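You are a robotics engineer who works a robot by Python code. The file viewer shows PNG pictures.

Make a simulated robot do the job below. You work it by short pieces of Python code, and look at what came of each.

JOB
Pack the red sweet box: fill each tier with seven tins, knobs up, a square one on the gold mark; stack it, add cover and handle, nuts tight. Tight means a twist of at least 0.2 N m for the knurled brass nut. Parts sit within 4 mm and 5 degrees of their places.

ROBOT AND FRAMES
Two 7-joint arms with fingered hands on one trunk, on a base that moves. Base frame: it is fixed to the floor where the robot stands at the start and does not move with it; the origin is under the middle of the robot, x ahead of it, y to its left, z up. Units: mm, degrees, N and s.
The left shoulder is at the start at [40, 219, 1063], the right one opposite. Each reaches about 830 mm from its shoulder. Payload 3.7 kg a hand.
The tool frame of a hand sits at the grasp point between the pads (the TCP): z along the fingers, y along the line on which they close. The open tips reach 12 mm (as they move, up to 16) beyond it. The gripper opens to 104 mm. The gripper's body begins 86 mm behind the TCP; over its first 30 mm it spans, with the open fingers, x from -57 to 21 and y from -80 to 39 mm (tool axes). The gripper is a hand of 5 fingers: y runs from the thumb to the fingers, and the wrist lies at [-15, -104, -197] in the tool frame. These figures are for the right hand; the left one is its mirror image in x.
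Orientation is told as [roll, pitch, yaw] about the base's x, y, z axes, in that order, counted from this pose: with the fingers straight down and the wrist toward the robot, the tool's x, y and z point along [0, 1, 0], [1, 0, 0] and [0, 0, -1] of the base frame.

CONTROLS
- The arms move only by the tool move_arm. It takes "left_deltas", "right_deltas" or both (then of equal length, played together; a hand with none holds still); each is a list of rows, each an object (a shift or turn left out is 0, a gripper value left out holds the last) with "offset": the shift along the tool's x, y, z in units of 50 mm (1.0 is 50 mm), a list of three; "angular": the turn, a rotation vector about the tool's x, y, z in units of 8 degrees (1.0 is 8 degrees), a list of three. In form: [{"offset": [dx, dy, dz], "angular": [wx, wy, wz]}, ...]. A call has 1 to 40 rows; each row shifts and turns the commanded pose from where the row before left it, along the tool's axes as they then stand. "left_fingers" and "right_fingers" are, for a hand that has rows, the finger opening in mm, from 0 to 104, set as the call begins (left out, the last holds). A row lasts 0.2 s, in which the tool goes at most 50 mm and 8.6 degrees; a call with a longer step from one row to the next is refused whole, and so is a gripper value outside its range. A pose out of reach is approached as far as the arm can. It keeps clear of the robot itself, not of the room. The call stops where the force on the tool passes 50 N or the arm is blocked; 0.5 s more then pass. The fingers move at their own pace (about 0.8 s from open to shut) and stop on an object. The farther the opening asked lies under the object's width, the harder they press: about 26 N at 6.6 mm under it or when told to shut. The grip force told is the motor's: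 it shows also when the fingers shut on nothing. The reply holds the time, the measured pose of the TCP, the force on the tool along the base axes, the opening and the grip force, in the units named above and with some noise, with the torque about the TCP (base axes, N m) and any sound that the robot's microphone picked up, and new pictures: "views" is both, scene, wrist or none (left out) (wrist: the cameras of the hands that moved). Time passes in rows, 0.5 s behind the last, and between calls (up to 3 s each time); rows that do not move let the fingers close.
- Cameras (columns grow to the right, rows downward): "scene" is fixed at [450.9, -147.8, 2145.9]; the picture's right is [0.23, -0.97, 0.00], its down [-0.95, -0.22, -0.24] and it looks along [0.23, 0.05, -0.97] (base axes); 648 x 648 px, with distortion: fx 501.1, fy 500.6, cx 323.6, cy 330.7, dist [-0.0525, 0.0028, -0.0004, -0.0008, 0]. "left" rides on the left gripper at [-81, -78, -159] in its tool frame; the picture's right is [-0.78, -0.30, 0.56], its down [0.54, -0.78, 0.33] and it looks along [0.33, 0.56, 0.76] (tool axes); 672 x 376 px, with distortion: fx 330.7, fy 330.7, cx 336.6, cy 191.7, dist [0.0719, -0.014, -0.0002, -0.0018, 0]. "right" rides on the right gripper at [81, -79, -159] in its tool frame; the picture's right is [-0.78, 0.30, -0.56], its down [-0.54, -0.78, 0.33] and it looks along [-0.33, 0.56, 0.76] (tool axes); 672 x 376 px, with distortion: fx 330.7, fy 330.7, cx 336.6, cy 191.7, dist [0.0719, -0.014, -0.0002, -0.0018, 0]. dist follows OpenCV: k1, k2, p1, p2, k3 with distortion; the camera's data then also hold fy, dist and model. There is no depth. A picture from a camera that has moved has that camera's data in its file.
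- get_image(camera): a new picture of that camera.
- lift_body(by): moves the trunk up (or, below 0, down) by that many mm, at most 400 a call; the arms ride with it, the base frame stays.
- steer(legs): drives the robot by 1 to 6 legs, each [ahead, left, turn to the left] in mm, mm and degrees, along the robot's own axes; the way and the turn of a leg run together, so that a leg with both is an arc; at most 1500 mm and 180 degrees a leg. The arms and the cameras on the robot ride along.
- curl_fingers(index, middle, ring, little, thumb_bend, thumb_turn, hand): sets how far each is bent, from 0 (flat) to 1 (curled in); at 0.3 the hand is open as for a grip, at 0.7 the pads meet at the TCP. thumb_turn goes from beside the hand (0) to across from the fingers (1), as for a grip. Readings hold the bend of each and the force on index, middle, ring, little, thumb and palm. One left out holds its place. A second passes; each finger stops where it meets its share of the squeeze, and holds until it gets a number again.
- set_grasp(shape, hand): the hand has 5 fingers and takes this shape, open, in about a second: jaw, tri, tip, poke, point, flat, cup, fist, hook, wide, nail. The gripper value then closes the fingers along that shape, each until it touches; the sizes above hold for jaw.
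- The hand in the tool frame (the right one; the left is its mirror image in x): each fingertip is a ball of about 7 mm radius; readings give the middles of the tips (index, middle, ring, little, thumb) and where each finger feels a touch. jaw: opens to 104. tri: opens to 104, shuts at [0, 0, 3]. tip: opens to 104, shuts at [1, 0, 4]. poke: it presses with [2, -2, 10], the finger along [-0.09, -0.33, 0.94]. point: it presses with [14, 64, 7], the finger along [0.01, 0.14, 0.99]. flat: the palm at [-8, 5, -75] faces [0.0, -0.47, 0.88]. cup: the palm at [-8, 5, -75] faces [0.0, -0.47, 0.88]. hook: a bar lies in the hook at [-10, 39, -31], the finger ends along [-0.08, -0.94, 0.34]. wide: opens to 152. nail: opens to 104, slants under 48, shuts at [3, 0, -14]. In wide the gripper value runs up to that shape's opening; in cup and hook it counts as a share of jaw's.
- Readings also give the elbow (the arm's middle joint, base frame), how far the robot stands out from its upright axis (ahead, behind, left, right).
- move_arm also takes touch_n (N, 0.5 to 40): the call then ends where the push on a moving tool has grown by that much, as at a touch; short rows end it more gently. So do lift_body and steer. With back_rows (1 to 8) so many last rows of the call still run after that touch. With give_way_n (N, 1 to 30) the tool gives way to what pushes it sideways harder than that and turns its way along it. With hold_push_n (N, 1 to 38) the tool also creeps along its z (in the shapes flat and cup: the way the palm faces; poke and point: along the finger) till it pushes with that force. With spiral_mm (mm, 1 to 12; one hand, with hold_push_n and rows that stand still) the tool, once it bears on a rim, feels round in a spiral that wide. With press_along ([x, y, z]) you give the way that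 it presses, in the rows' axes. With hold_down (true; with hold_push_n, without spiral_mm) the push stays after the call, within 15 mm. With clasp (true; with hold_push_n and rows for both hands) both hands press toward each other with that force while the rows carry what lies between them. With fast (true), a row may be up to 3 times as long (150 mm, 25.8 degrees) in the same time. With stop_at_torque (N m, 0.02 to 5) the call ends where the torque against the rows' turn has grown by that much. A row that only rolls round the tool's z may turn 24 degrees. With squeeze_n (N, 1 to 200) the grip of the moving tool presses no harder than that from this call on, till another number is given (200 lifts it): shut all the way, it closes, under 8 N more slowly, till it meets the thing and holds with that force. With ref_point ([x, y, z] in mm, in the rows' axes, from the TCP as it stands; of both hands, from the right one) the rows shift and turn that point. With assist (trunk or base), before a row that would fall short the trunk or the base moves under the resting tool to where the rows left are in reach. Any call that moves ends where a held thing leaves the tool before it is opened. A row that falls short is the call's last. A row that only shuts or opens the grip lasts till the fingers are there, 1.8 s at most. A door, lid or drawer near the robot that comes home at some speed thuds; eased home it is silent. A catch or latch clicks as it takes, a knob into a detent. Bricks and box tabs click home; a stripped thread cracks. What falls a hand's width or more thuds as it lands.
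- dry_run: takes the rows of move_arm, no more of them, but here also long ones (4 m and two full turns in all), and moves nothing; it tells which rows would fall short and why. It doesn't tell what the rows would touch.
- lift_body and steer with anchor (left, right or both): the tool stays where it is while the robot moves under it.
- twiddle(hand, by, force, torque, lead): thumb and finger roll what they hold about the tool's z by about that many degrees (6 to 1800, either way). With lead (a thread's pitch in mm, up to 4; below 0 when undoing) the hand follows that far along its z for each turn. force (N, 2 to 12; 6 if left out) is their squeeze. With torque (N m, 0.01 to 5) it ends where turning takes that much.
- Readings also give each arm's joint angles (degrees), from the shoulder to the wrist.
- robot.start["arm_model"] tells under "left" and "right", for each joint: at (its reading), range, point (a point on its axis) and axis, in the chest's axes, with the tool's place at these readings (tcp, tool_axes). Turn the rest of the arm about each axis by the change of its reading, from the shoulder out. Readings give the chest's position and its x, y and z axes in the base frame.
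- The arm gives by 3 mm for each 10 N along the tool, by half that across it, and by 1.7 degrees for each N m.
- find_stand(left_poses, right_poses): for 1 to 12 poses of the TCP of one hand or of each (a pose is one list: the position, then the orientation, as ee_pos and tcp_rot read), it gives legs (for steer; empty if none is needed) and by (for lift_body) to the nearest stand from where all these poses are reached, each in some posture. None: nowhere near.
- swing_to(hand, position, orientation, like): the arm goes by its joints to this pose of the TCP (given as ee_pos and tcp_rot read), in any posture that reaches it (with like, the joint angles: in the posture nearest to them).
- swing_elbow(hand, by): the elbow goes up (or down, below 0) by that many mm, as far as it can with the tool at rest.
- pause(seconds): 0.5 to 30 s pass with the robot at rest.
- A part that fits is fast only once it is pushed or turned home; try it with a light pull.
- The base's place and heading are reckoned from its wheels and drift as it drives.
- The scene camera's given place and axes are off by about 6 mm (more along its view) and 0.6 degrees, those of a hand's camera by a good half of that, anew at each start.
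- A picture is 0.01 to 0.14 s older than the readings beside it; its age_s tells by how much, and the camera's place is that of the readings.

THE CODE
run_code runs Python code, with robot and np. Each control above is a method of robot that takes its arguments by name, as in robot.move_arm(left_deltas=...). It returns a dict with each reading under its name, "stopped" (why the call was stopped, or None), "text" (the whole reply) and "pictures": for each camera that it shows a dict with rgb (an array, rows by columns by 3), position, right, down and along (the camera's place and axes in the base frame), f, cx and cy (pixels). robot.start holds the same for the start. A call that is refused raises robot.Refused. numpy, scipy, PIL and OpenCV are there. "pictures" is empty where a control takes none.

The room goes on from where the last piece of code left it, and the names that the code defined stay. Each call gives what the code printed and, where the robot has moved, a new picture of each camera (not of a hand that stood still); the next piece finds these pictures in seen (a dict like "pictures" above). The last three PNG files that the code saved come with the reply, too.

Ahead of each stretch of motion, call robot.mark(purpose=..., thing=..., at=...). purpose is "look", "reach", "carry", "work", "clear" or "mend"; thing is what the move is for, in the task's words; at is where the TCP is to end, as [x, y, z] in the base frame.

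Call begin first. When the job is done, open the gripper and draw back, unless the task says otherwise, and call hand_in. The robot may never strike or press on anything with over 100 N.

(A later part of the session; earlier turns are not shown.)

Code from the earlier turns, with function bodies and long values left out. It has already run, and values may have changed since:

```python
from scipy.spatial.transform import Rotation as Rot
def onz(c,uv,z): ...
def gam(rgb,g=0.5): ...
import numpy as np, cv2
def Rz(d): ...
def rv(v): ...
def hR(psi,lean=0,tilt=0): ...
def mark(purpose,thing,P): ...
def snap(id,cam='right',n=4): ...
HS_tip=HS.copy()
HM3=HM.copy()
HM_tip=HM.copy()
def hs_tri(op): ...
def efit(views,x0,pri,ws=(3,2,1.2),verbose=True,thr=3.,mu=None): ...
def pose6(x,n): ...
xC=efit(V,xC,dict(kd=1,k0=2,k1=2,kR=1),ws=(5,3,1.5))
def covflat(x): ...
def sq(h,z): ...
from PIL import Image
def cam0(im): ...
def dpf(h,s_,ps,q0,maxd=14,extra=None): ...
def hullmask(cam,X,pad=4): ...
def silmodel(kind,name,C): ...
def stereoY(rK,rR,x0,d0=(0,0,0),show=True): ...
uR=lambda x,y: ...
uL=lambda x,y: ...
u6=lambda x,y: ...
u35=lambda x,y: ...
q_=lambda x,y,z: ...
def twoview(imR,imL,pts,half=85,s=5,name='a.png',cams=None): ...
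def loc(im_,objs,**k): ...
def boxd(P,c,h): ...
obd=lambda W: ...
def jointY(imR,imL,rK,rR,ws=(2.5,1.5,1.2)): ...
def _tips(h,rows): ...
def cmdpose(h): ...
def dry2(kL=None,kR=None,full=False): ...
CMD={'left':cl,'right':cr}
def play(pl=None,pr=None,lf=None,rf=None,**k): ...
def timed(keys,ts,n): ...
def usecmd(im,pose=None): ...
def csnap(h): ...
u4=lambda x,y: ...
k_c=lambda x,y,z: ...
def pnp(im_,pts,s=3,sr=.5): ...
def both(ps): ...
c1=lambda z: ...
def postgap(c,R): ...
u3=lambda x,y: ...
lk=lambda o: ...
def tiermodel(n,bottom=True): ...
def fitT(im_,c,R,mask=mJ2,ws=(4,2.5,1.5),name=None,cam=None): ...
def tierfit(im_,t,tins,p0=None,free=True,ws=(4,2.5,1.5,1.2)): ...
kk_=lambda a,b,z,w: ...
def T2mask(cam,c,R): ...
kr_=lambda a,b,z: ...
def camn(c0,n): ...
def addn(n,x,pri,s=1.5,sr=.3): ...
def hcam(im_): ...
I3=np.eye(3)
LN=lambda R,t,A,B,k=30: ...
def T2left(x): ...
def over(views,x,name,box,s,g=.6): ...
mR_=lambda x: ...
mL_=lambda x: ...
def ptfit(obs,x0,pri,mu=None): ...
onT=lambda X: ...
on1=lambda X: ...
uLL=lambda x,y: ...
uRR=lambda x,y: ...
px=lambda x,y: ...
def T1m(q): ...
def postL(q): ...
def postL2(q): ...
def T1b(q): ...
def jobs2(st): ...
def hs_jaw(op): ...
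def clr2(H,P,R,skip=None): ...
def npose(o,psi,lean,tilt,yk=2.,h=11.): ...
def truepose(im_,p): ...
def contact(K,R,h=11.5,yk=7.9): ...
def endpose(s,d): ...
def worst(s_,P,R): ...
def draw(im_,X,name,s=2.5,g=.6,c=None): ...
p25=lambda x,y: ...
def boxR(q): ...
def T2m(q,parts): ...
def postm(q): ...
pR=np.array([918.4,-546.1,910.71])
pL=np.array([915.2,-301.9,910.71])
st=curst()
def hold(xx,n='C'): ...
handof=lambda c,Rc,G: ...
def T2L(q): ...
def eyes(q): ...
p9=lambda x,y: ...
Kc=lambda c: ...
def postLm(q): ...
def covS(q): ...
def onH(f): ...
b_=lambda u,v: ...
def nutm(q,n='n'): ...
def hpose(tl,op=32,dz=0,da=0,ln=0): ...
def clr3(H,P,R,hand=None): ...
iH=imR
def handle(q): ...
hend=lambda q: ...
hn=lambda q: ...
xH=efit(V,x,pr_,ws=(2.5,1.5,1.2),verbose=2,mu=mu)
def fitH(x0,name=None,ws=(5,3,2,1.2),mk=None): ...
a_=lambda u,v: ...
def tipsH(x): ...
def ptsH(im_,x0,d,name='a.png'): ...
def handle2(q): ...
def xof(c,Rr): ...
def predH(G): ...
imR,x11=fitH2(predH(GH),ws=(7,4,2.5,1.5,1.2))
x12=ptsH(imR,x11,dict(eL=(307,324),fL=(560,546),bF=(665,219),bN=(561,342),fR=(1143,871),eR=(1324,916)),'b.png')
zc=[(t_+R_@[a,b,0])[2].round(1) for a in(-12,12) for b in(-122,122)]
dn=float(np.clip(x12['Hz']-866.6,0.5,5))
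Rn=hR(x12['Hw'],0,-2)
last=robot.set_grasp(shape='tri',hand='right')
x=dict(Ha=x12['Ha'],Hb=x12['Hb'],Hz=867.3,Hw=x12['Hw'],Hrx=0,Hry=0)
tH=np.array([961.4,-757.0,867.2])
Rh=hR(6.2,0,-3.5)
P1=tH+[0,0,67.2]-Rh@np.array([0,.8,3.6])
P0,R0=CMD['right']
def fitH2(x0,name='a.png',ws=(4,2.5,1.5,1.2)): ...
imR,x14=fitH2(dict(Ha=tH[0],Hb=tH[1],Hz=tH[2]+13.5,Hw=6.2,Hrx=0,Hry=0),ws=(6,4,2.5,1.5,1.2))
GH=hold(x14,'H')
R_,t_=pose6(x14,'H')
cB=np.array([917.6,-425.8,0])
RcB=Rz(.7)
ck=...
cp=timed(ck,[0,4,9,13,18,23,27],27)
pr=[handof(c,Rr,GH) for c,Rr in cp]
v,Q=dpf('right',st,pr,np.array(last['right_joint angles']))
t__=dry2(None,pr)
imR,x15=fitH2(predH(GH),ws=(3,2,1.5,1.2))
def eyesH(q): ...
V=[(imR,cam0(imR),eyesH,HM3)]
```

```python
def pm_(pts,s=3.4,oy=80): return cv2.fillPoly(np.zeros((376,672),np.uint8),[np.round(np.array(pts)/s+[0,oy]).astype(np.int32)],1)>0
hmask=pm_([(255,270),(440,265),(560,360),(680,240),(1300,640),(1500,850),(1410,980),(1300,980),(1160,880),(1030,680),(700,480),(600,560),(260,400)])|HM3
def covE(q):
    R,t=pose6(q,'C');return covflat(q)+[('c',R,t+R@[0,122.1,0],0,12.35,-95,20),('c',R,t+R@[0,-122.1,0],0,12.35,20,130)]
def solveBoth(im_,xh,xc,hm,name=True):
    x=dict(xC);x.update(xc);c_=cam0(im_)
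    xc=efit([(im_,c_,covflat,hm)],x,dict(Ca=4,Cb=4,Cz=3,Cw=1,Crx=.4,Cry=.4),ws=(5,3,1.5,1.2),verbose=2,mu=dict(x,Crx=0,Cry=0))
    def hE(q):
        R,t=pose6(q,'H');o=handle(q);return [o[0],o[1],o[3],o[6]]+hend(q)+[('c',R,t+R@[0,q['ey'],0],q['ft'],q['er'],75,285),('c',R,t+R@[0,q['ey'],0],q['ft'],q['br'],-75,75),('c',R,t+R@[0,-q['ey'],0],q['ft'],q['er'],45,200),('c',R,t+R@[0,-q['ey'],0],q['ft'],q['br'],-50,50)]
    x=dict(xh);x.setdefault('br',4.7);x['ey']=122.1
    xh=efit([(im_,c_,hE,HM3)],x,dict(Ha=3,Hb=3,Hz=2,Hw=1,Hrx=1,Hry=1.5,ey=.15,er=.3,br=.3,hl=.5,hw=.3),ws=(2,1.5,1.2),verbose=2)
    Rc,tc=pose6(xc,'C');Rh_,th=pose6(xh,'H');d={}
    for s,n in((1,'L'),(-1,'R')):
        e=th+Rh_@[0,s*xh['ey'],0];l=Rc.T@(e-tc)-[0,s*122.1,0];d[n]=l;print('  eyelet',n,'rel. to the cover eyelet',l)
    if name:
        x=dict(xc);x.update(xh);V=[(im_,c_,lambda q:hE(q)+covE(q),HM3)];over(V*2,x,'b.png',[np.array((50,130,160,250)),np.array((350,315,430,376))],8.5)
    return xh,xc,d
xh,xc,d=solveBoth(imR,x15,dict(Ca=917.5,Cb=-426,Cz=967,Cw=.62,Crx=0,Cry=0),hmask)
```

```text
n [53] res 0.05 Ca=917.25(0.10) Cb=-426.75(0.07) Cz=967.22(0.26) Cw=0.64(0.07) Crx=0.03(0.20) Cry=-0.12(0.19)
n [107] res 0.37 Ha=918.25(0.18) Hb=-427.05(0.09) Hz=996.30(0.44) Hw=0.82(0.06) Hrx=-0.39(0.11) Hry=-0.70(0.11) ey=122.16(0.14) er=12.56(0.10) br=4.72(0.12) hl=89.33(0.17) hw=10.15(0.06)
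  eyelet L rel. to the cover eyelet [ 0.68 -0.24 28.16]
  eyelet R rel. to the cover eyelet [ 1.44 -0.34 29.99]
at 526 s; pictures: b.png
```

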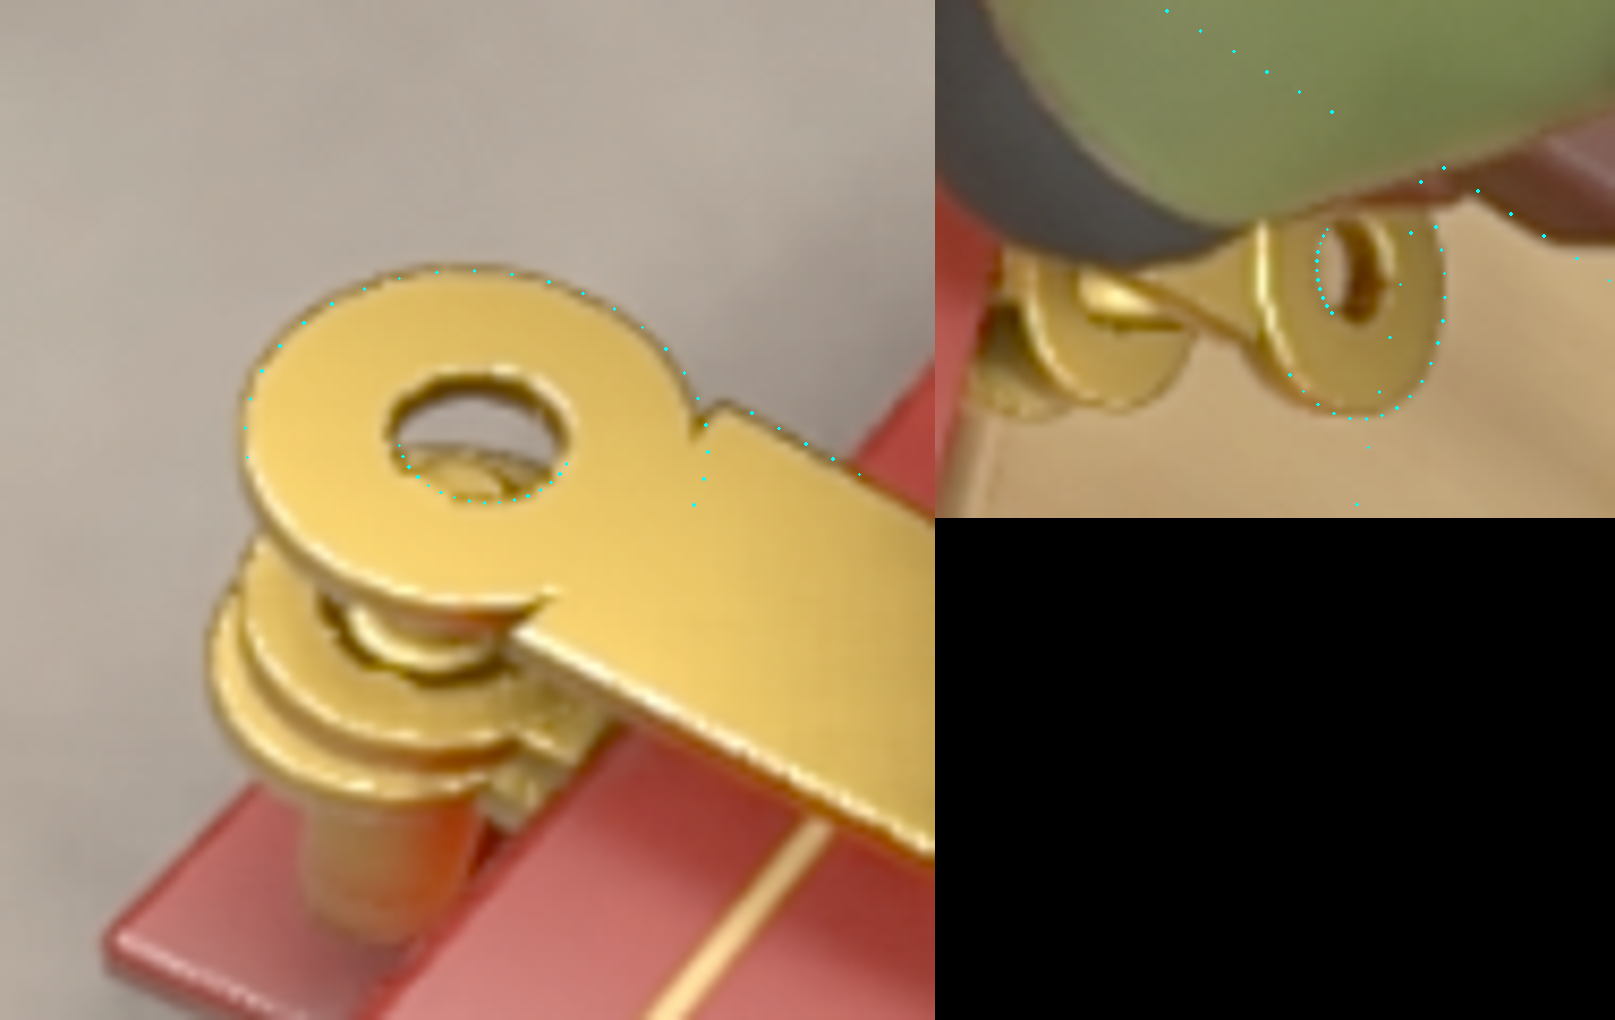

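```python
GH=hold(xh,'H');R_,t_=pose6(xh,'H');Rc_,tc_=pose6(xc,'C');RcB=Rz(xc['Cw']);top=np.array([tc_[0],tc_[1],tc_[2]])
zs=[28.2,26.7,25,23.5,22,20.5,19,17.5]
from scipy.spatial.transform import Slerp
sl=Slerp([0,1],Rot.from_matrix([R_,RcB]))
cp=[(t_,R_)]+[(np.r_[t_[:2]+(top[:2]-t_[:2])*min(1,(i+1)/2),top[2]+z],sl(min(1,(i+1)/2)).as_matrix()) for i,z in enumerate(zs)]
pr=[handof(c,Rr,GH) for c,Rr in cp];pr[0]=CMD['right']
r=play(None,pr,touch_n=2.5)
imR=csnap('right');x=dict(xh);x.update(predH(GH))
xh2,xc2,d=solveBoth(imR,x,{k:xc[k] for k in('Ca','Cb','Cz','Cw','Crx','Cry')},hmask,name=False)
o=Image.new('RGB',(1620,1020));g_=Image.fromarray(gam(imR['c']['rgb'],.7));o.paste(g_.crop((50,130,160,250)).resize((935,1020),Image.BICUBIC),(0,0));o.paste(g_.crop((350,315,430,376)).resize((680,518),Image.BICUBIC),(940,0));o.save('b.png')
```

```text
R t=527.6 P [ 919.58 -426.05 1054.3 ] ylt [1.63 0.1  0.1 ] F [0.0, 0.1, -2.2] M [0.04, 0.0, -0.02] open 18.6 grip 14.5 [5.6, 7.2, 0.1, 0.1, 12.7, 0.0] q [79, 62, -58, 97, 54, -94, 59] elb [ 697. -690. 1146.]
    right meas-cmd [ 0.29 -0.25 -1.42] cmd-goal [0. 0. 0.]
n [53] res 0.04 Ca=916.95(0.09) Cb=-426.40(0.07) Cz=967.73(0.24) Cw=0.97(0.07) Crx=-0.04(0.20) Cry=0.03(0.18)
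n [108] res 0.31 Ha=916.94(0.17) Hb=-426.91(0.08) Hz=984.77(0.42) Hw=0.85(0.05) Hrx=0.31(0.09) Hry=0.29(0.11) ey=122.13(0.14) er=12.56(0.09) br=4.23(0.10) hl=89.87(0.14) hw=10.08(0.06)
  eyelet L rel. to the cover eyelet [ 0.25 -0.5  17.8 ]
  eyelet R rel. to the cover eyelet [-0.3  -0.55 16.28]
at 528 s; pictures: scene, right, b.png
```

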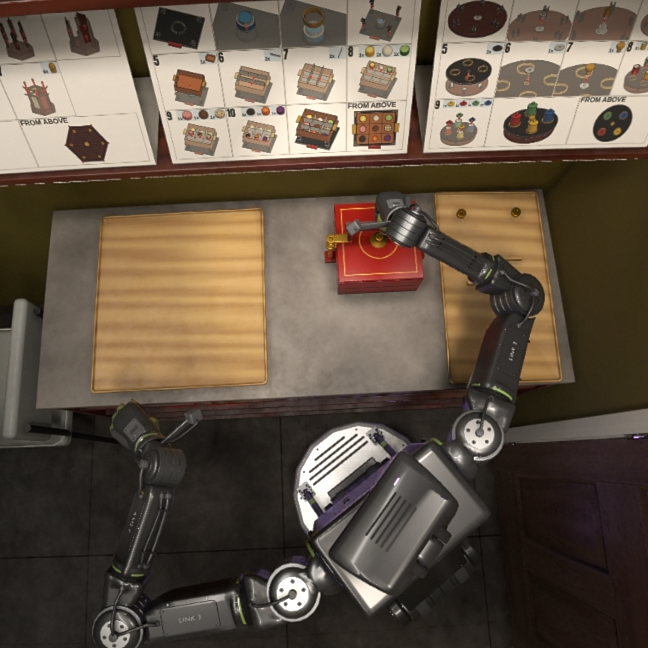

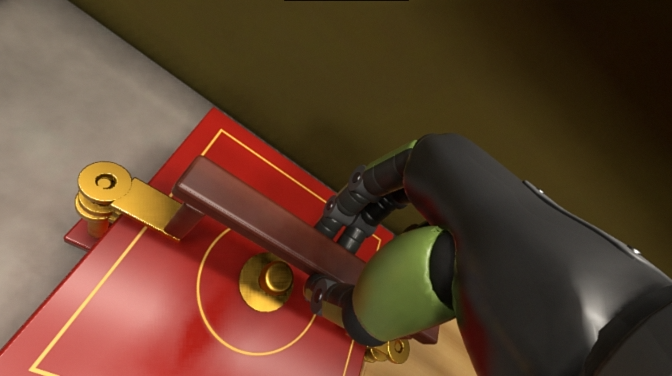

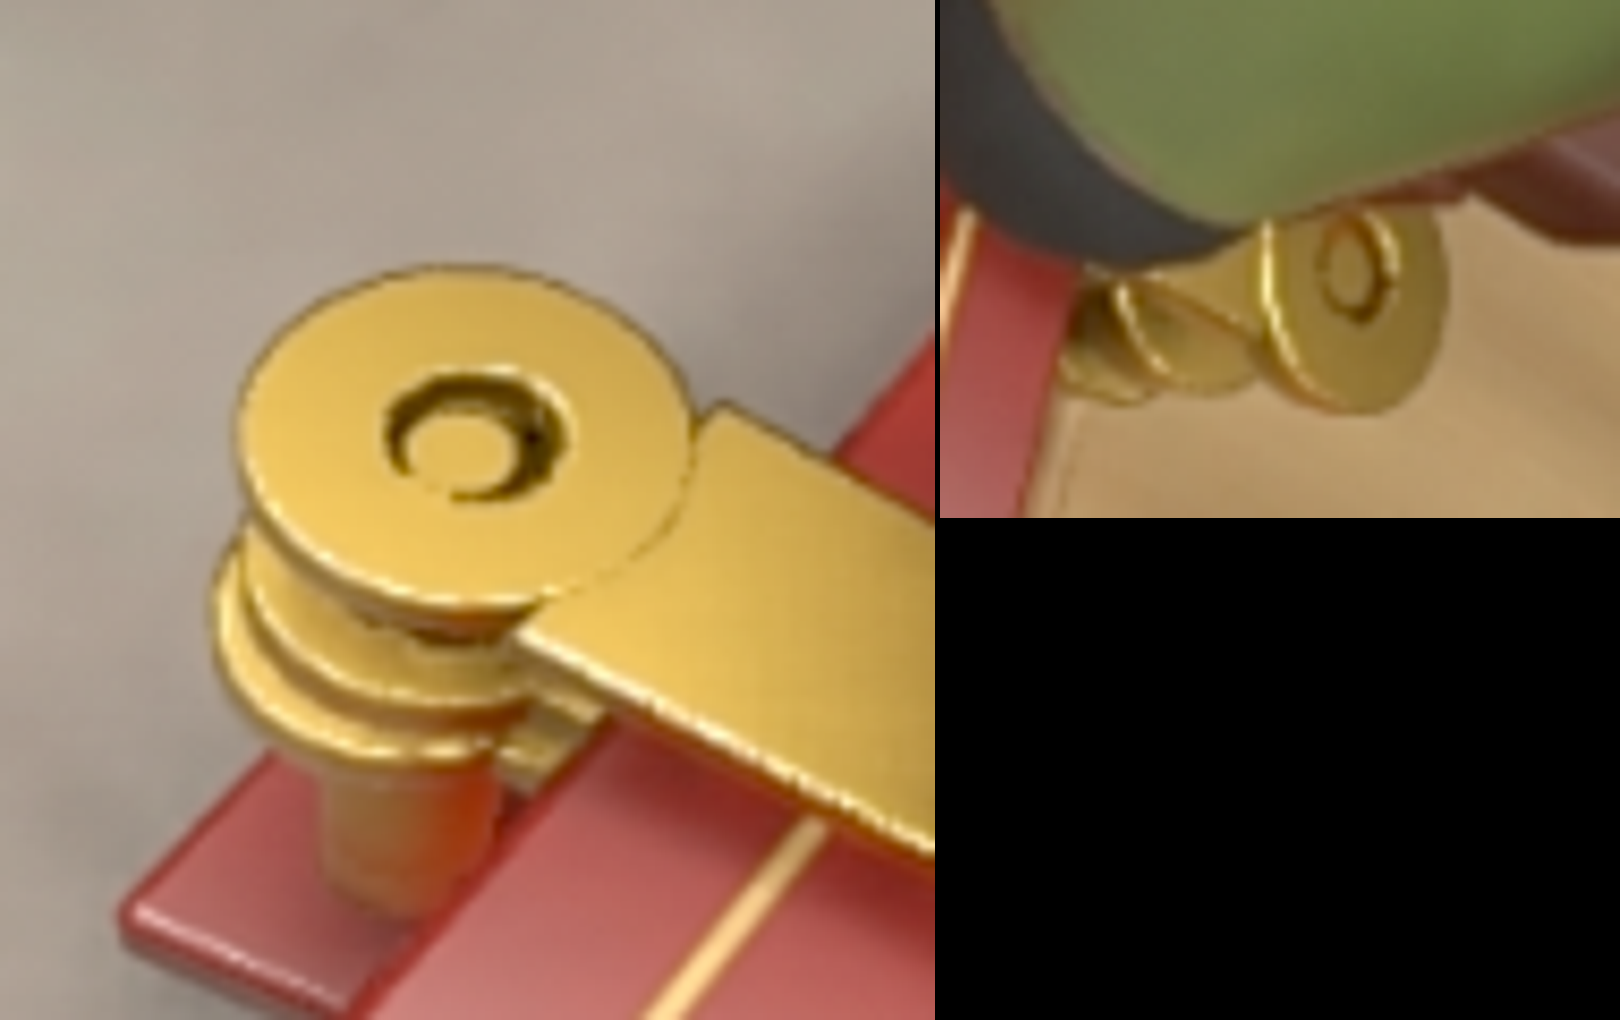

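```python
P0,R0=CMD['right'];dz=np.cumsum([0,1.5,2.5,3,3,2.5,2,1.5,1.5,1.2,1.2])
r=play(None,[(P0+np.array([0,.4,0])*min(1,i/2)-[0,0,d_],R0) for i,d_ in enumerate(dz)],touch_n=3)
print('lowered',P0[2]-CMD['right'][0][2])
imR=csnap('right');x=dict(xh2);x['Hz']-=P0[2]-CMD['right'][0][2]
xh3,xc3,d=solveBoth(imR,x,{k:xc2[k] for k in('Ca','Cb','Cz','Cw','Crx','Cry')},hmask,name=False)
o=Image.new('RGB',(1620,1020));g_=Image.fromarray(gam(imR['c']['rgb'],.7));o.paste(g_.crop((50,130,160,250)).resize((935,1020),Image.BICUBIC),(0,0));o.paste(g_.crop((350,315,430,376)).resize((680,518),Image.BICUBIC),(940,0));o.save('b.png')
```

```text
R t=530.5 P [ 918.85 -423.87 1038.1 ] ylt [1.63 0.1  0.1 ] F [-0.7, 0.6, 0.7] M [0.0, 0.02, -0.03] open 18.5 grip 13.7 [5.0, 7.4, 0.1, 0.0, 12.8, 0.1] q [76, 63, -59, 98, 53, -92, 60] elb [ 695. -692. 1141.]
  STOP: stopped in row 10 (right hand): the force on the tool changed by as much as was asked; the commanded pose now lies on the row's line, as far along as the tool got
    right meas-cmd [-0.85  1.59  1.1 ] cmd-goal [ 0.4  -0.06  1.18]
lowered 18.721192757377366
n [49] res 0.03 Ca=917.76(0.10) Cb=-426.40(0.07) Cz=966.22(0.27) Cw=0.98(0.07) Crx=-0.02(0.22) Cry=0.03(0.17)
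n [107] res 0.31 Ha=917.16(0.16) Hb=-426.87(0.08) Hz=967.34(0.42) Hw=1.26(0.05) Hrx=0.18(0.09) Hry=-0.30(0.11) ey=122.14(0.14) er=12.57(0.09) br=4.75(0.10) hl=89.00(0.14) hw=10.25(0.06)
  eyelet L rel. to the cover eyelet [-1.2  -0.42  1.54]
  eyelet R rel. to the cover eyelet [-0.02 -0.49  0.7 ]
at 531 s; pictures: scene, right, b.png
```

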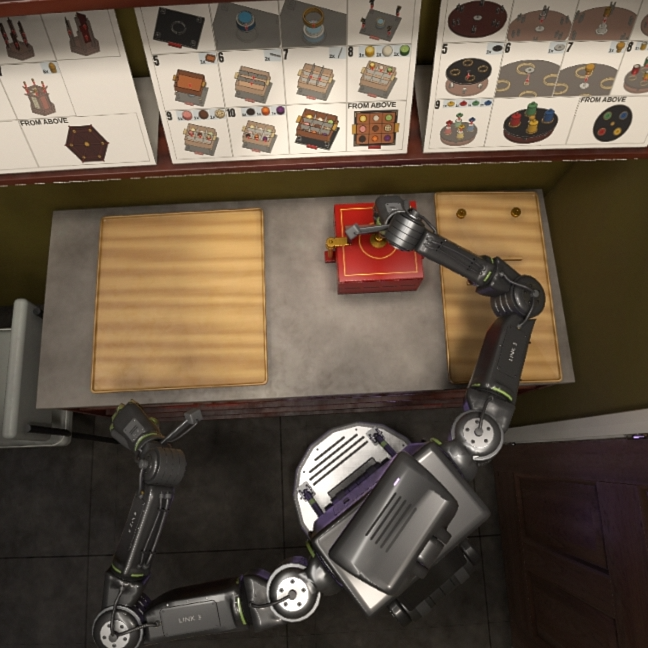

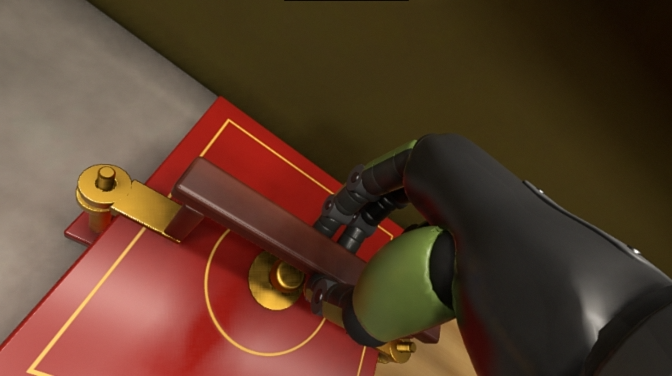

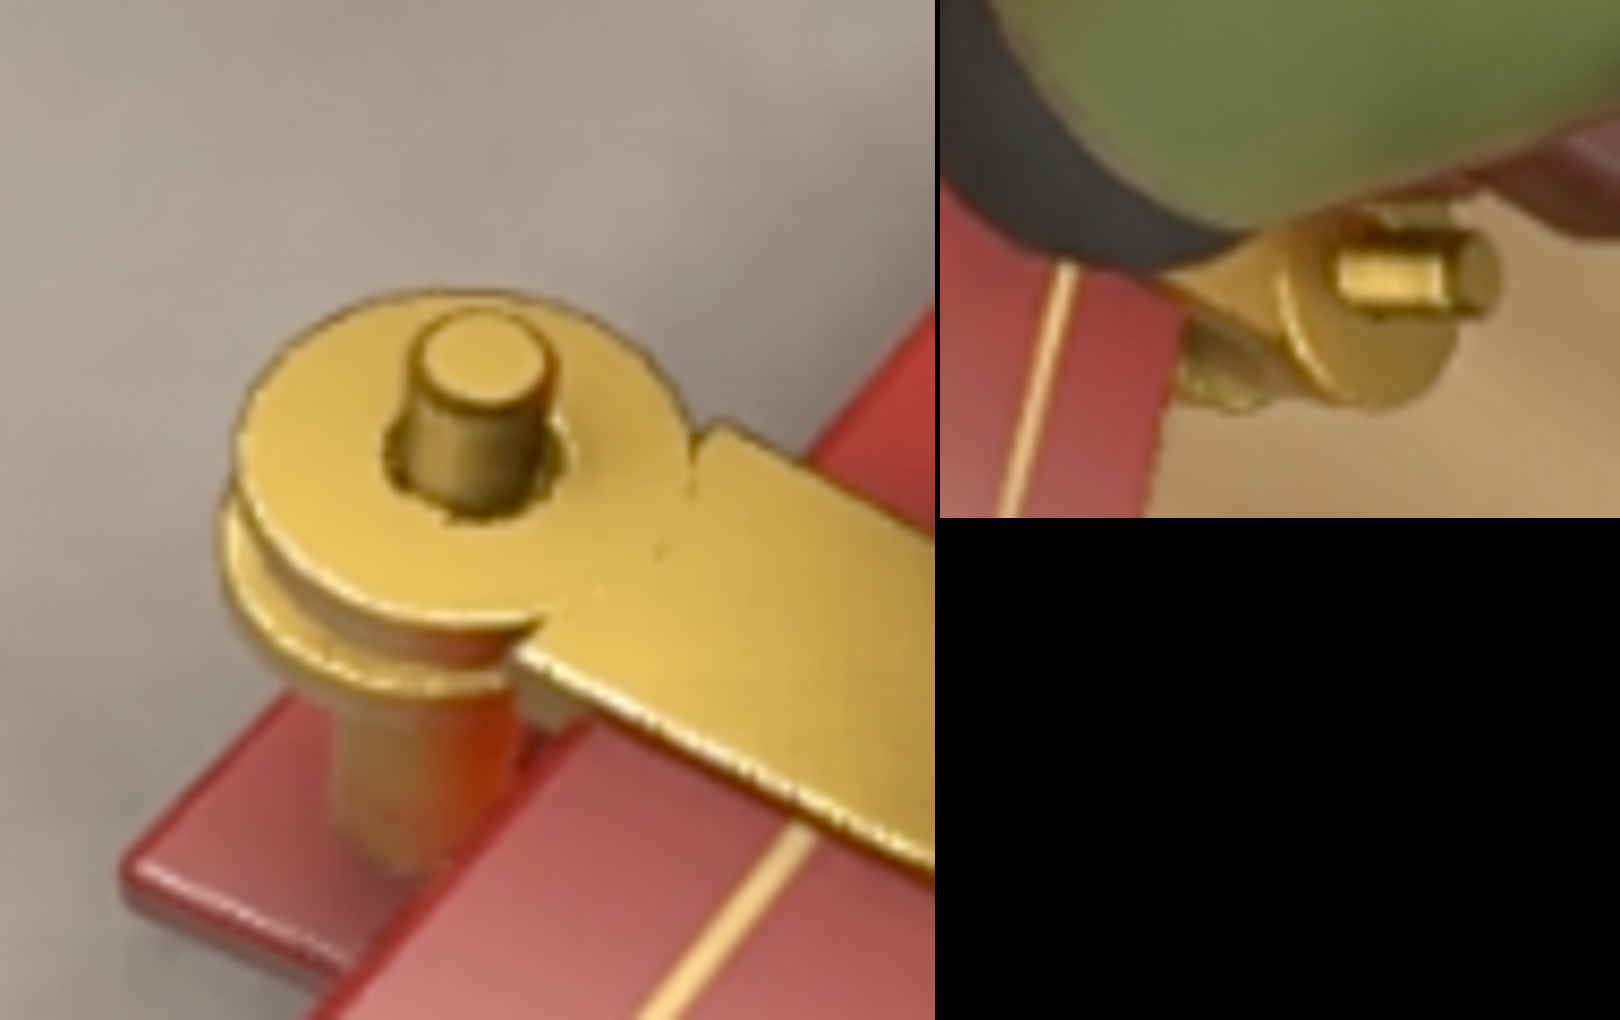

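```python
HB=(Rz(.8),np.array([916.7,-424.0,966.4]))
def hs_tip(op):
    H=HS_tip.copy();d=op/2+7-17.5;i=np.arange(len(H));H[:15,1]+=d*np.clip((H[:15,2]+82)/86,0,1);H[15:30,1]-=d*np.clip((H[15:30,2]+88)/91,0,1);return H
HT=hs_tip(28);H3=hs_tri(26)
for nm,p in(('R',pR),('L',pL)):
    for z in(979.5,998):
        print(nm,z,[(ps,clr3(HT,np.r_[p[:2],z],hR(ps),HB)['handle'],clr3(H3,np.r_[p[:2],z],hR(ps),HB)['handle']) for ps in((-60,-45,-30,0,30,45,60) if nm=='R' else (20,30,40,50,60,70))])
print([(ps,np.round(worst(st,np.r_[pR[:2],985],hR(ps)))[0]) for ps in(-45,-30,0,30,45)],[(ps,np.round(worst(st,np.r_[pL[:2],985],hR(ps)))[0]) for ps in(30,45,60)])
print([(ps,np.round(worst(st,np.array([1031.5,-835.5,879]),hR(ps)))) for ps in(-45,-30,-15,0,15)])
```

```text
R 979.5 [(-60, -5.2, -5.3), (-45, -0.8, -0.9), (-30, 1.3, 0.3), (0, 3.4, 2.4), (30, 0.7, -2.4), (45, -1.8, -3.8), (60, -7.9, -9.9)]
R 998 [(-60, -3.0, -3.3), (-45, 6.0, 5.7), (-30, 14.8, 14.5), (0, 17.7, 17.3), (30, 10.2, 7.4), (45, 2.0, -0.7), (60, -4.9, -8.7)]
L 979.5 [(20, -8.0, -8.0), (30, -2.1, -2.1), (40, -0.5, -0.2), (50, -1.1, -1.4), (60, -3.5, -3.6), (70, -10.3, -10.5)]
L 998 [(20, -5.6, -5.6), (30, 0.1, 0.1), (40, 1.9, 1.9), (50, 3.7, 3.4), (60, -2.3, -2.5), (70, -8.5, -8.7)]
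[(-45, np.float64(23.0)), (-30, np.float64(28.0)), (0, np.float64(40.0)), (30, np.float64(46.0)), (45, np.float64(52.0))] [(30, np.float64(51.0)), (45, np.float64(56.0)), (60, np.float64(58.0))]
[(-45, array([  19., -752.])), (-30, array([  22., -768.])), (-15, array([  17., -772.])), (0, array([   4., -760.])), (15, array([-99,   0]))]
at 531 s; pictures: none, as the robot has not moved
```

```python
P0,R0=CMD['right'];Rn=hR(-28,0,0);nR=np.array([1031.5,-835.5,880.3])
keys=[(P0,R0),(P0,R0),(P0+[0,0,14],R0),(P0+[2,-14,28],R0),(np.array([940,-540,1060.]),hR(-6,0,0)),(np.array([995,-735,995.]),hR(-20,0,0)),(nR+[-6,4,42],Rn)]
pr=timed(keys,[0,2,4,6,11,17,22],22);H40=hs_tri(38)
print([min(clr3(H40,*p,HB).values()) for p in pr]);v,Q=dpf('right',st,pr,np.array(last['right_joint angles']));print(round(v),[round(worst(st,*p)[1]) for p in pr[::3]],max(np.linalg.norm(a[0]-b[0]) for a,b in zip(pr[:-1],pr[1:])))
print('wrist',[np.round((P+R@[-15,-104,-197])[[0,2]]+55).tolist() for P,R in pr[5::2]])
t__=dry2(None,pr);print(t__);assert t__.startswith('every row') and v>5
mark('reach','brass nut',nR)
r=play(None,pr,rf=38)
last=robot.set_grasp(shape='tip',hand='right')
imR=csnap('right')
def nut12(q):
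    R=Rz(q['nw']);t=np.array([q['na'],q['nb'],q['nz']]);V_=[q['nr']*np.array([np.cos(a),np.sin(a),0]) for a in np.radians(np.arange(13)*30+15)]
    return [('l',R,t,V_[i]*.85+V_[i+1]*.15,V_[i]*.15+V_[i+1]*.85,4) for i in range(12)]
x=dict(na=nR[0],nb=nR[1],nz=880.3,nr=12.9,nw=0)
over([(imR,cam0(imR),nutm,HM_tip)],x,'a.png',[np.array((200,180,440,376))],6.)
```

```text
[5.5, 5.5, 5.5, 5.5, 7.1, 12.3, 16.0, 15.0, 13.4, 11.6, 10.0, 21.7, 36.9, 39.5, 46.1, 56.4, 69.0, 70.2, 62.6, 54.8, 47.8, 42.8, 40.9]
21 [-706, -706, -714, -744, -777, -801, -803, -787] 39.914905671580236
wrist [[872.0, 1312.0], [876.0, 1317.0], [881.0, 1315.0], [890.0, 1312.0], [906.0, 1299.0], [927.0, 1274.0], [947.0, 1247.0], [965.0, 1212.0], [979.0, 1180.0]]
every row is in reach
R t=536.2 P [1025.92 -832.46  922.2 ] ylt [-27.87   0.1    0.2 ] F [-0.2, 0.4, 0.5] M [-0.01, 0.03, -0.02] open 39.1 grip 0.1 [0.0, 0.1, 0.0, 0.1, 0.1, 0.0] q [57, 82, -59, 49, 67, -54, 36] elb [ 634. -784. 1143.]
    right meas-cmd [ 0.42 -0.96 -0.1 ] cmd-goal [0. 0. 0.]
at 537 s; pictures: scene, right, a.png
```

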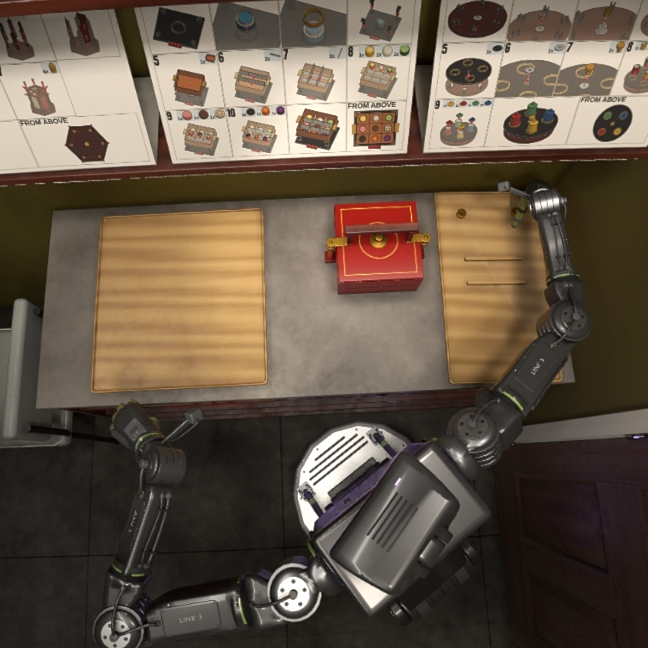

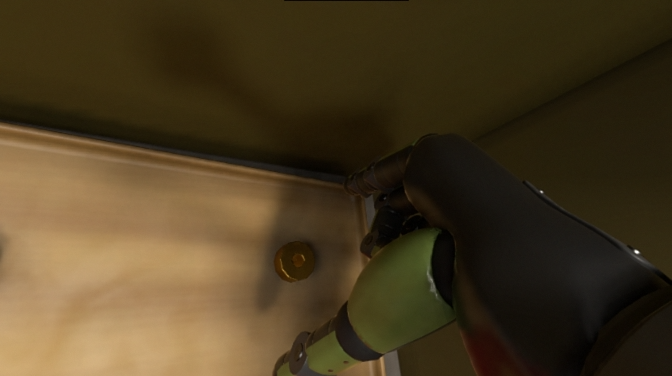

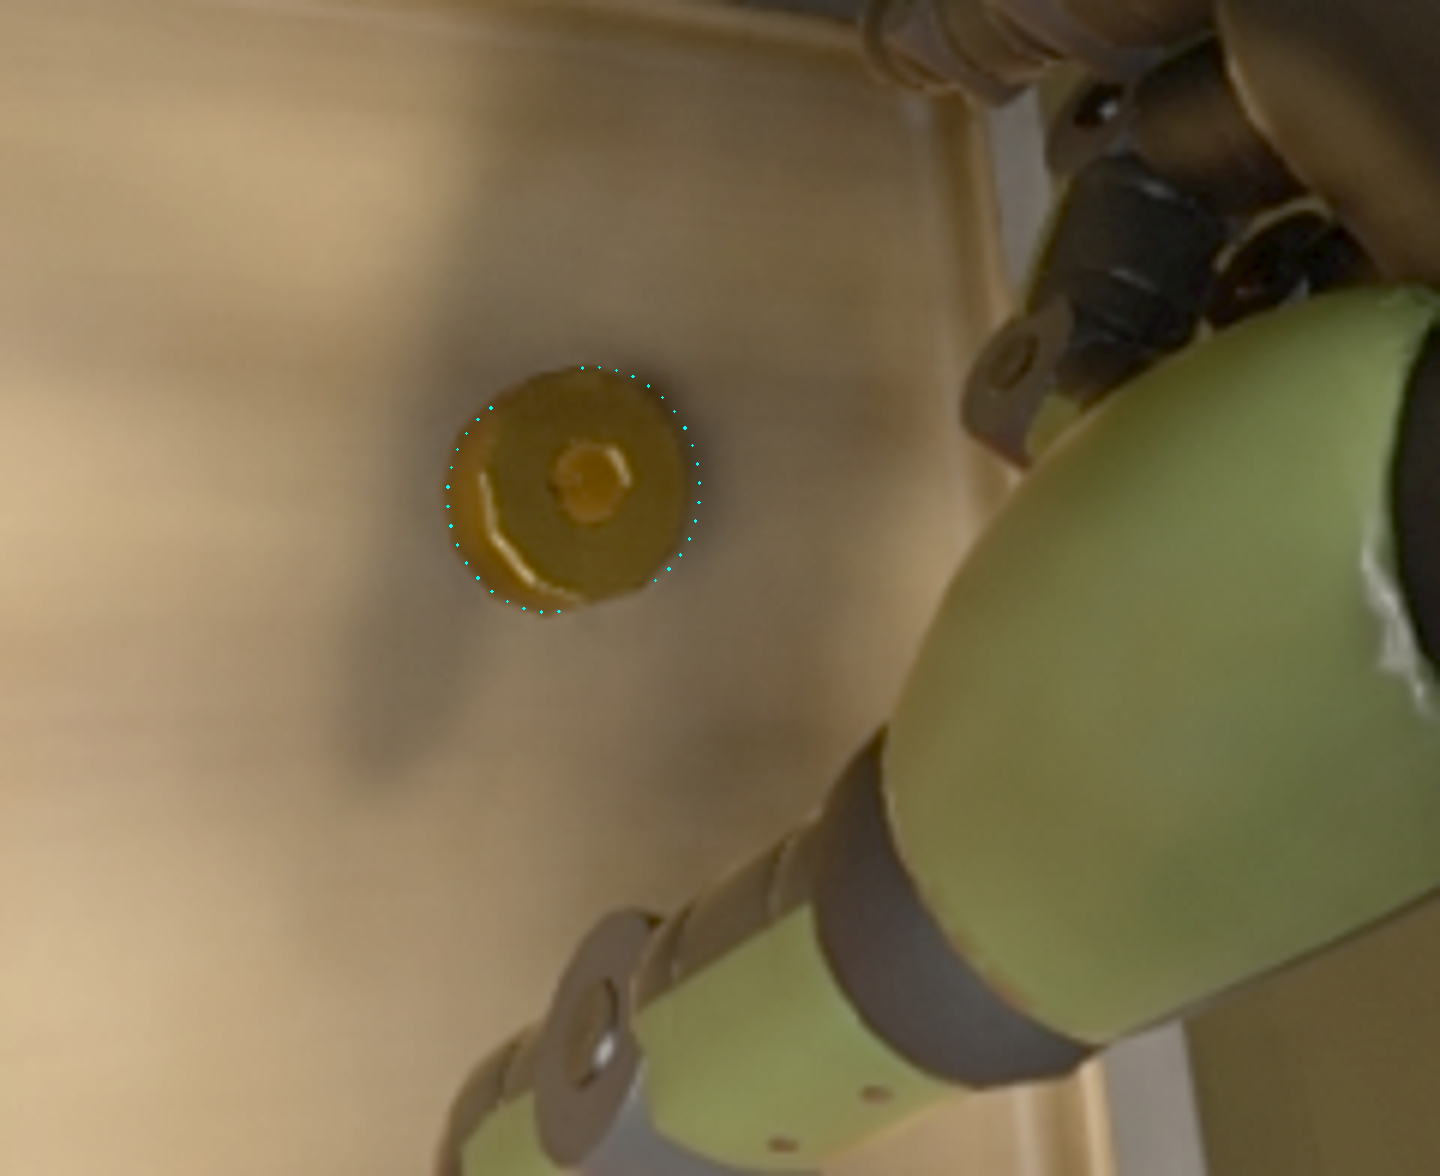

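```python
c_=cam0(imR);x=dict(na=nR[0],nb=nR[1],nz=880.3+.6,n0=867.4,nr=12.7,nw=0)
xn=efit([(imR,c_,nutm,HM_tip)],x,dict(na=2,nb=2,nr=.4),ws=(2,1.5,1.2),verbose=2,thr=2)
W=onz(c_,np.array([(484,470),(494,537),(535,587),(590,481)])/6+[199.5,179.5],880.4);print(W);d=W[:3,:2]-[xn['na'],xn['nb']];print(np.linalg.norm(d,axis=1),np.degrees(np.arctan2(d[:,1],d[:,0])))
# check the polygon on the left nut in an earlier close picture
c5_=camn(hcam(iH),'R3')(xH);W=onz(c5_,np.array([(293,623),(285,678),(313,722),(370,742),(434,727)])/3.8+[-.5,149.5],879.8);d=W[:,:2]-[xH['na'],xH['nb']];print(np.linalg.norm(d,axis=1),np.degrees(np.arctan2(d[:,1],d[:,0])))
```

```text
n [27] res 0.34 na=1031.61(0.12) nb=-834.83(0.13) nr=12.87(0.09)
[[1032.59 -820.81  880.4 ]
 [1025.36 -821.68  880.4 ]
 [1019.91 -826.32  880.4 ]
 [1031.31 -833.83  880.4 ]]
[14.06 14.56 14.46] [ 85.98 115.42 143.97]
[12.91 13.16 13.32 13.32 12.61] [ 104.42  134.66  163.73 -166.48 -136.86]
at 537 s; pictures: none, as the robot has not moved
```

```python
Rn=hR(-19.5,0,0);nR=np.array([1031.4,-834.2,0]);Pn=nR+[0,0,879.6]-Rn@np.array([.5,.5,0]);P0,R0=CMD['right']
pr=timed([(P0,R0),(Pn+[0,0,20],Rn),(Pn+[0,0,6],Rn),(Pn,Rn)],[0,3,6,9],9);print(dry2(None,pr))
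r=play(None,pr,rf=38)
print(last['right_fingertips'],last.get('right_touch'))
imR=csnap('right');c_=cam0(imR)
xn=efit([(imR,c_,nutm,HM_tip)],dict(na=nR[0],nb=nR[1],nz=880.9,n0=867.4,nr=12.8),dict(na=2,nb=2,nr=.3),ws=(3,2,1.2),verbose=2,thr=2)
over([(imR,c_,nutm,HM_tip)],xn,'a.png',[np.array((250,180,410,340))],7.,g=.5)
P,R=CMD['right'];print('nut in tool',R.T@(np.array([xn['na'],xn['nb'],874])-P))
```

```text
every row is in reach
R t=539.9 P [1031.36 -835.66  879.3 ] ylt [-19.37   0.     0.  ] F [0.0, 0.6, 0.0] M [0.02, 0.0, -0.01] open 35.9 grip 0.1 [0.0, 0.0, 0.1, 0.1, 0.1, 0.0] q [57, 80, -68, 42, 80, -44, 22] elb [ 641. -775. 1132.]
    right meas-cmd [ 0.6  -1.15 -0.3 ] cmd-goal [0. 0. 0.]
[[0.8, 26.6, 3.6], [-8.9, -4.0, -47.0], [-25.2, -6.9, -55.4], [-35.7, -8.6, -62.1], [0.1, -27.7, 2.6]] None
n [8] res 0.32 na=1031.39(0.36) nb=-835.90(0.34) nr=12.72(0.29)
nut in tool [-1.11  1.06  5.6 ]
at 540 s; pictures: scene, right, a.png
```

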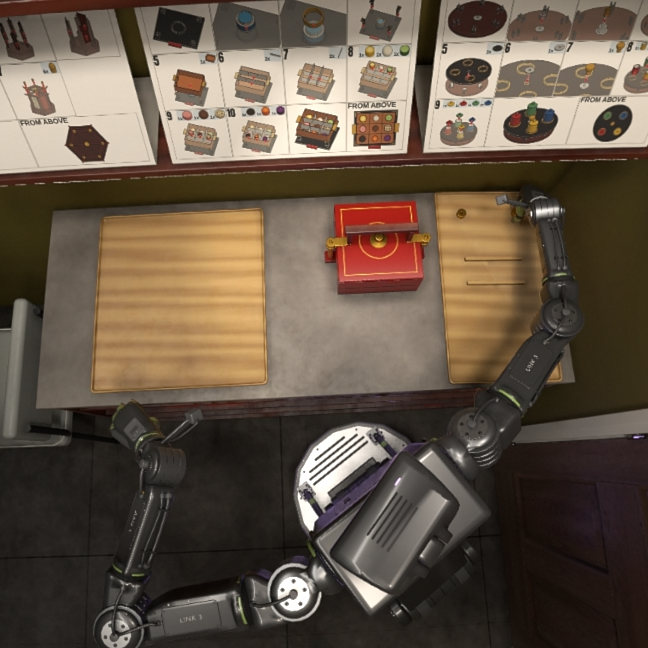

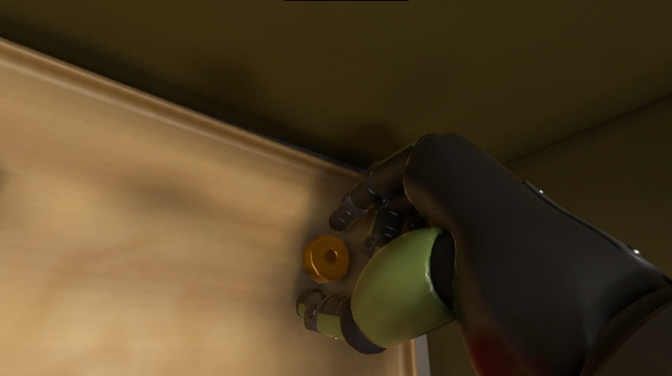

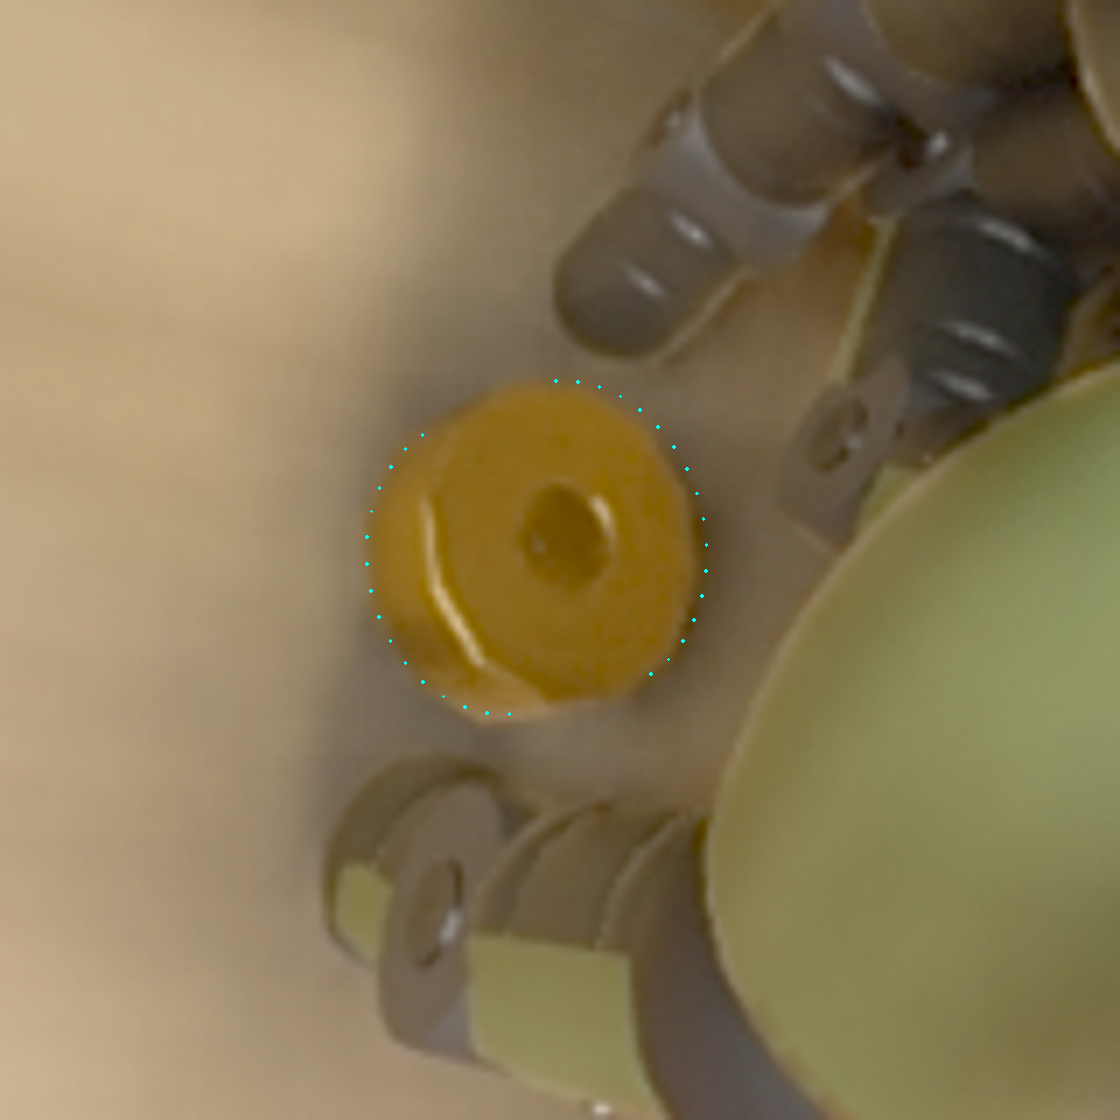

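```python
def chroma(im_):
    a=im_['c']['rgb'].astype(float)+4;s=np.clip(((a[...,0]-a[...,2])/(a[...,0]+a[...,2]))*330,0,255);o={k:v for k,v in im_.items() if k in('id','cam','r','stand','s')};o=dict(im_);o['c']=dict(im_['c'],rgb=np.repeat(s[...,None],3,2).astype(np.uint8))
    return o
print(imR.keys())
print(onz(c_,np.array([(570,538)])/7+[249.5,179.5],880.9))
ch=chroma(imR);Image.fromarray(ch['c']['rgb']).crop((250,180,410,340)).resize((800,800),Image.BICUBIC).save('a.png')
```

```text
dict_keys(['c', 'cam', 'stand', 'id', 'f', 'r', 'mask', 'nomark', 'g3'])
[[1030.75 -834.7   880.9 ]]
at 540 s; pictures: a.png
```

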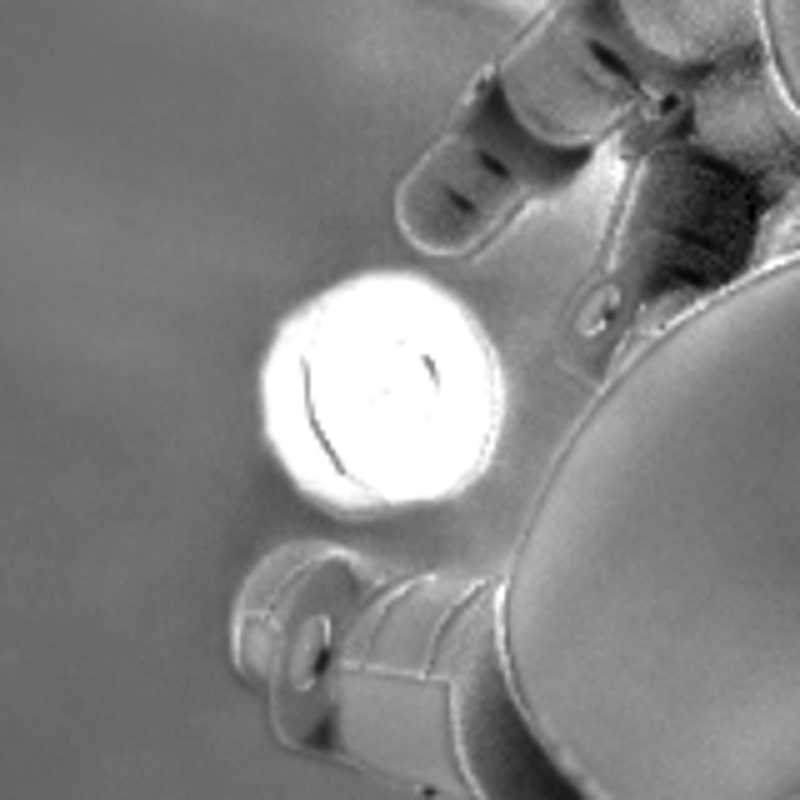

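```python
P0,R0=CMD['right'];P1=P0-R0@np.array([.7,.4,0])
r=play(None,[(P0,R0)]+[(P1,R0)]*7,rf=0,squeeze_n=7)
print(last['right_fingertips'],last.get('right_touch'));assert 18<last['right_opening']<32
mark('carry','brass nut',np.r_[pR[:2],998])
r=play(None,timed([(P1,R0),(P1+[0,0,16],R0)],[0,4],4))
print(last['right_fingertips'],last.get('right_touch'))
imR=csnap('right')
def nutT(q):
    "nut in the tool frame; origin at the middle of its top"
    P,R=CMD[nutT.h];Rr=R@rv([q['nrx'],q['nry'],0])@np.diag([1,-1,-1.]);t=P+R@[q['nx'],q['ny'],q['nzz']]
    return [('c',Rr,t,0,12.85,95,265),('c',Rr,t,-13.4,12.85,-80,80),('c',Rr,t,-.3,4.0,-80,80)]
nutT.h='right'
x=dict(nx=.5,ny=.5,nzz=-1.3,nrx=0,nry=0)
over([(imR,cam0(imR),nutT,None)],x,'a.png',[np.array((250,180,410,340))],7.,g=.5)
```

```text
R t=542.1 P [1030.94 -836.05  879.  ] ylt [-19.37   0.     0.  ] F [-0.12, 0.05, -0.01] M [0.0, 0.05, -0.01] open 23.6 grip 3.1 [2.9, 0.0, 0.1, 0.1, 3.1, 0.0] q [57, 80, -68, 42, 80, -44, 22] elb [ 640. -773. 1132.]
    right meas-cmd [ 0.78 -1.02 -0.6 ] cmd-goal [0. 0. 0.]
[[-0.6, 20.7, 4.0], [-8.6, -3.9, -55.1], [-24.9, -6.5, -61.4], [-35.9, -6.4, -66.1], [-0.1, -19.7, 3.3]] [[1.0, 15.3, 4.5], None, None, None, [0.4, -11.4, 2.8]]
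R t=543.2 P [1030.4  -836.11  895.6 ] ylt [-19.37   0.     0.  ] F [0.6, -0.6, -1.0] M [-0.03, 0.02, -0.02] open 23.7 grip 3.2 [3.0, 0.0, 0.0, 0.0, 3.0, 0.0] q [59, 81, -67, 43, 79, -46, 22] elb [ 639. -777. 1136.]
    right meas-cmd [ 0.25 -1.08  0.  ] cmd-goal [0. 0. 0.]
[[-0.6, 20.7, 4.0], [-9.5, -4.3, -54.1], [-25.1, -5.6, -60.6], [-35.9, -6.4, -66.1], [-0.1, -19.7, 3.3]] [[1.1, 15.3, 4.4], None, None, None, [-0.3, -11.9, 2.7]]
at 543 s; pictures: scene, right, a.png
```

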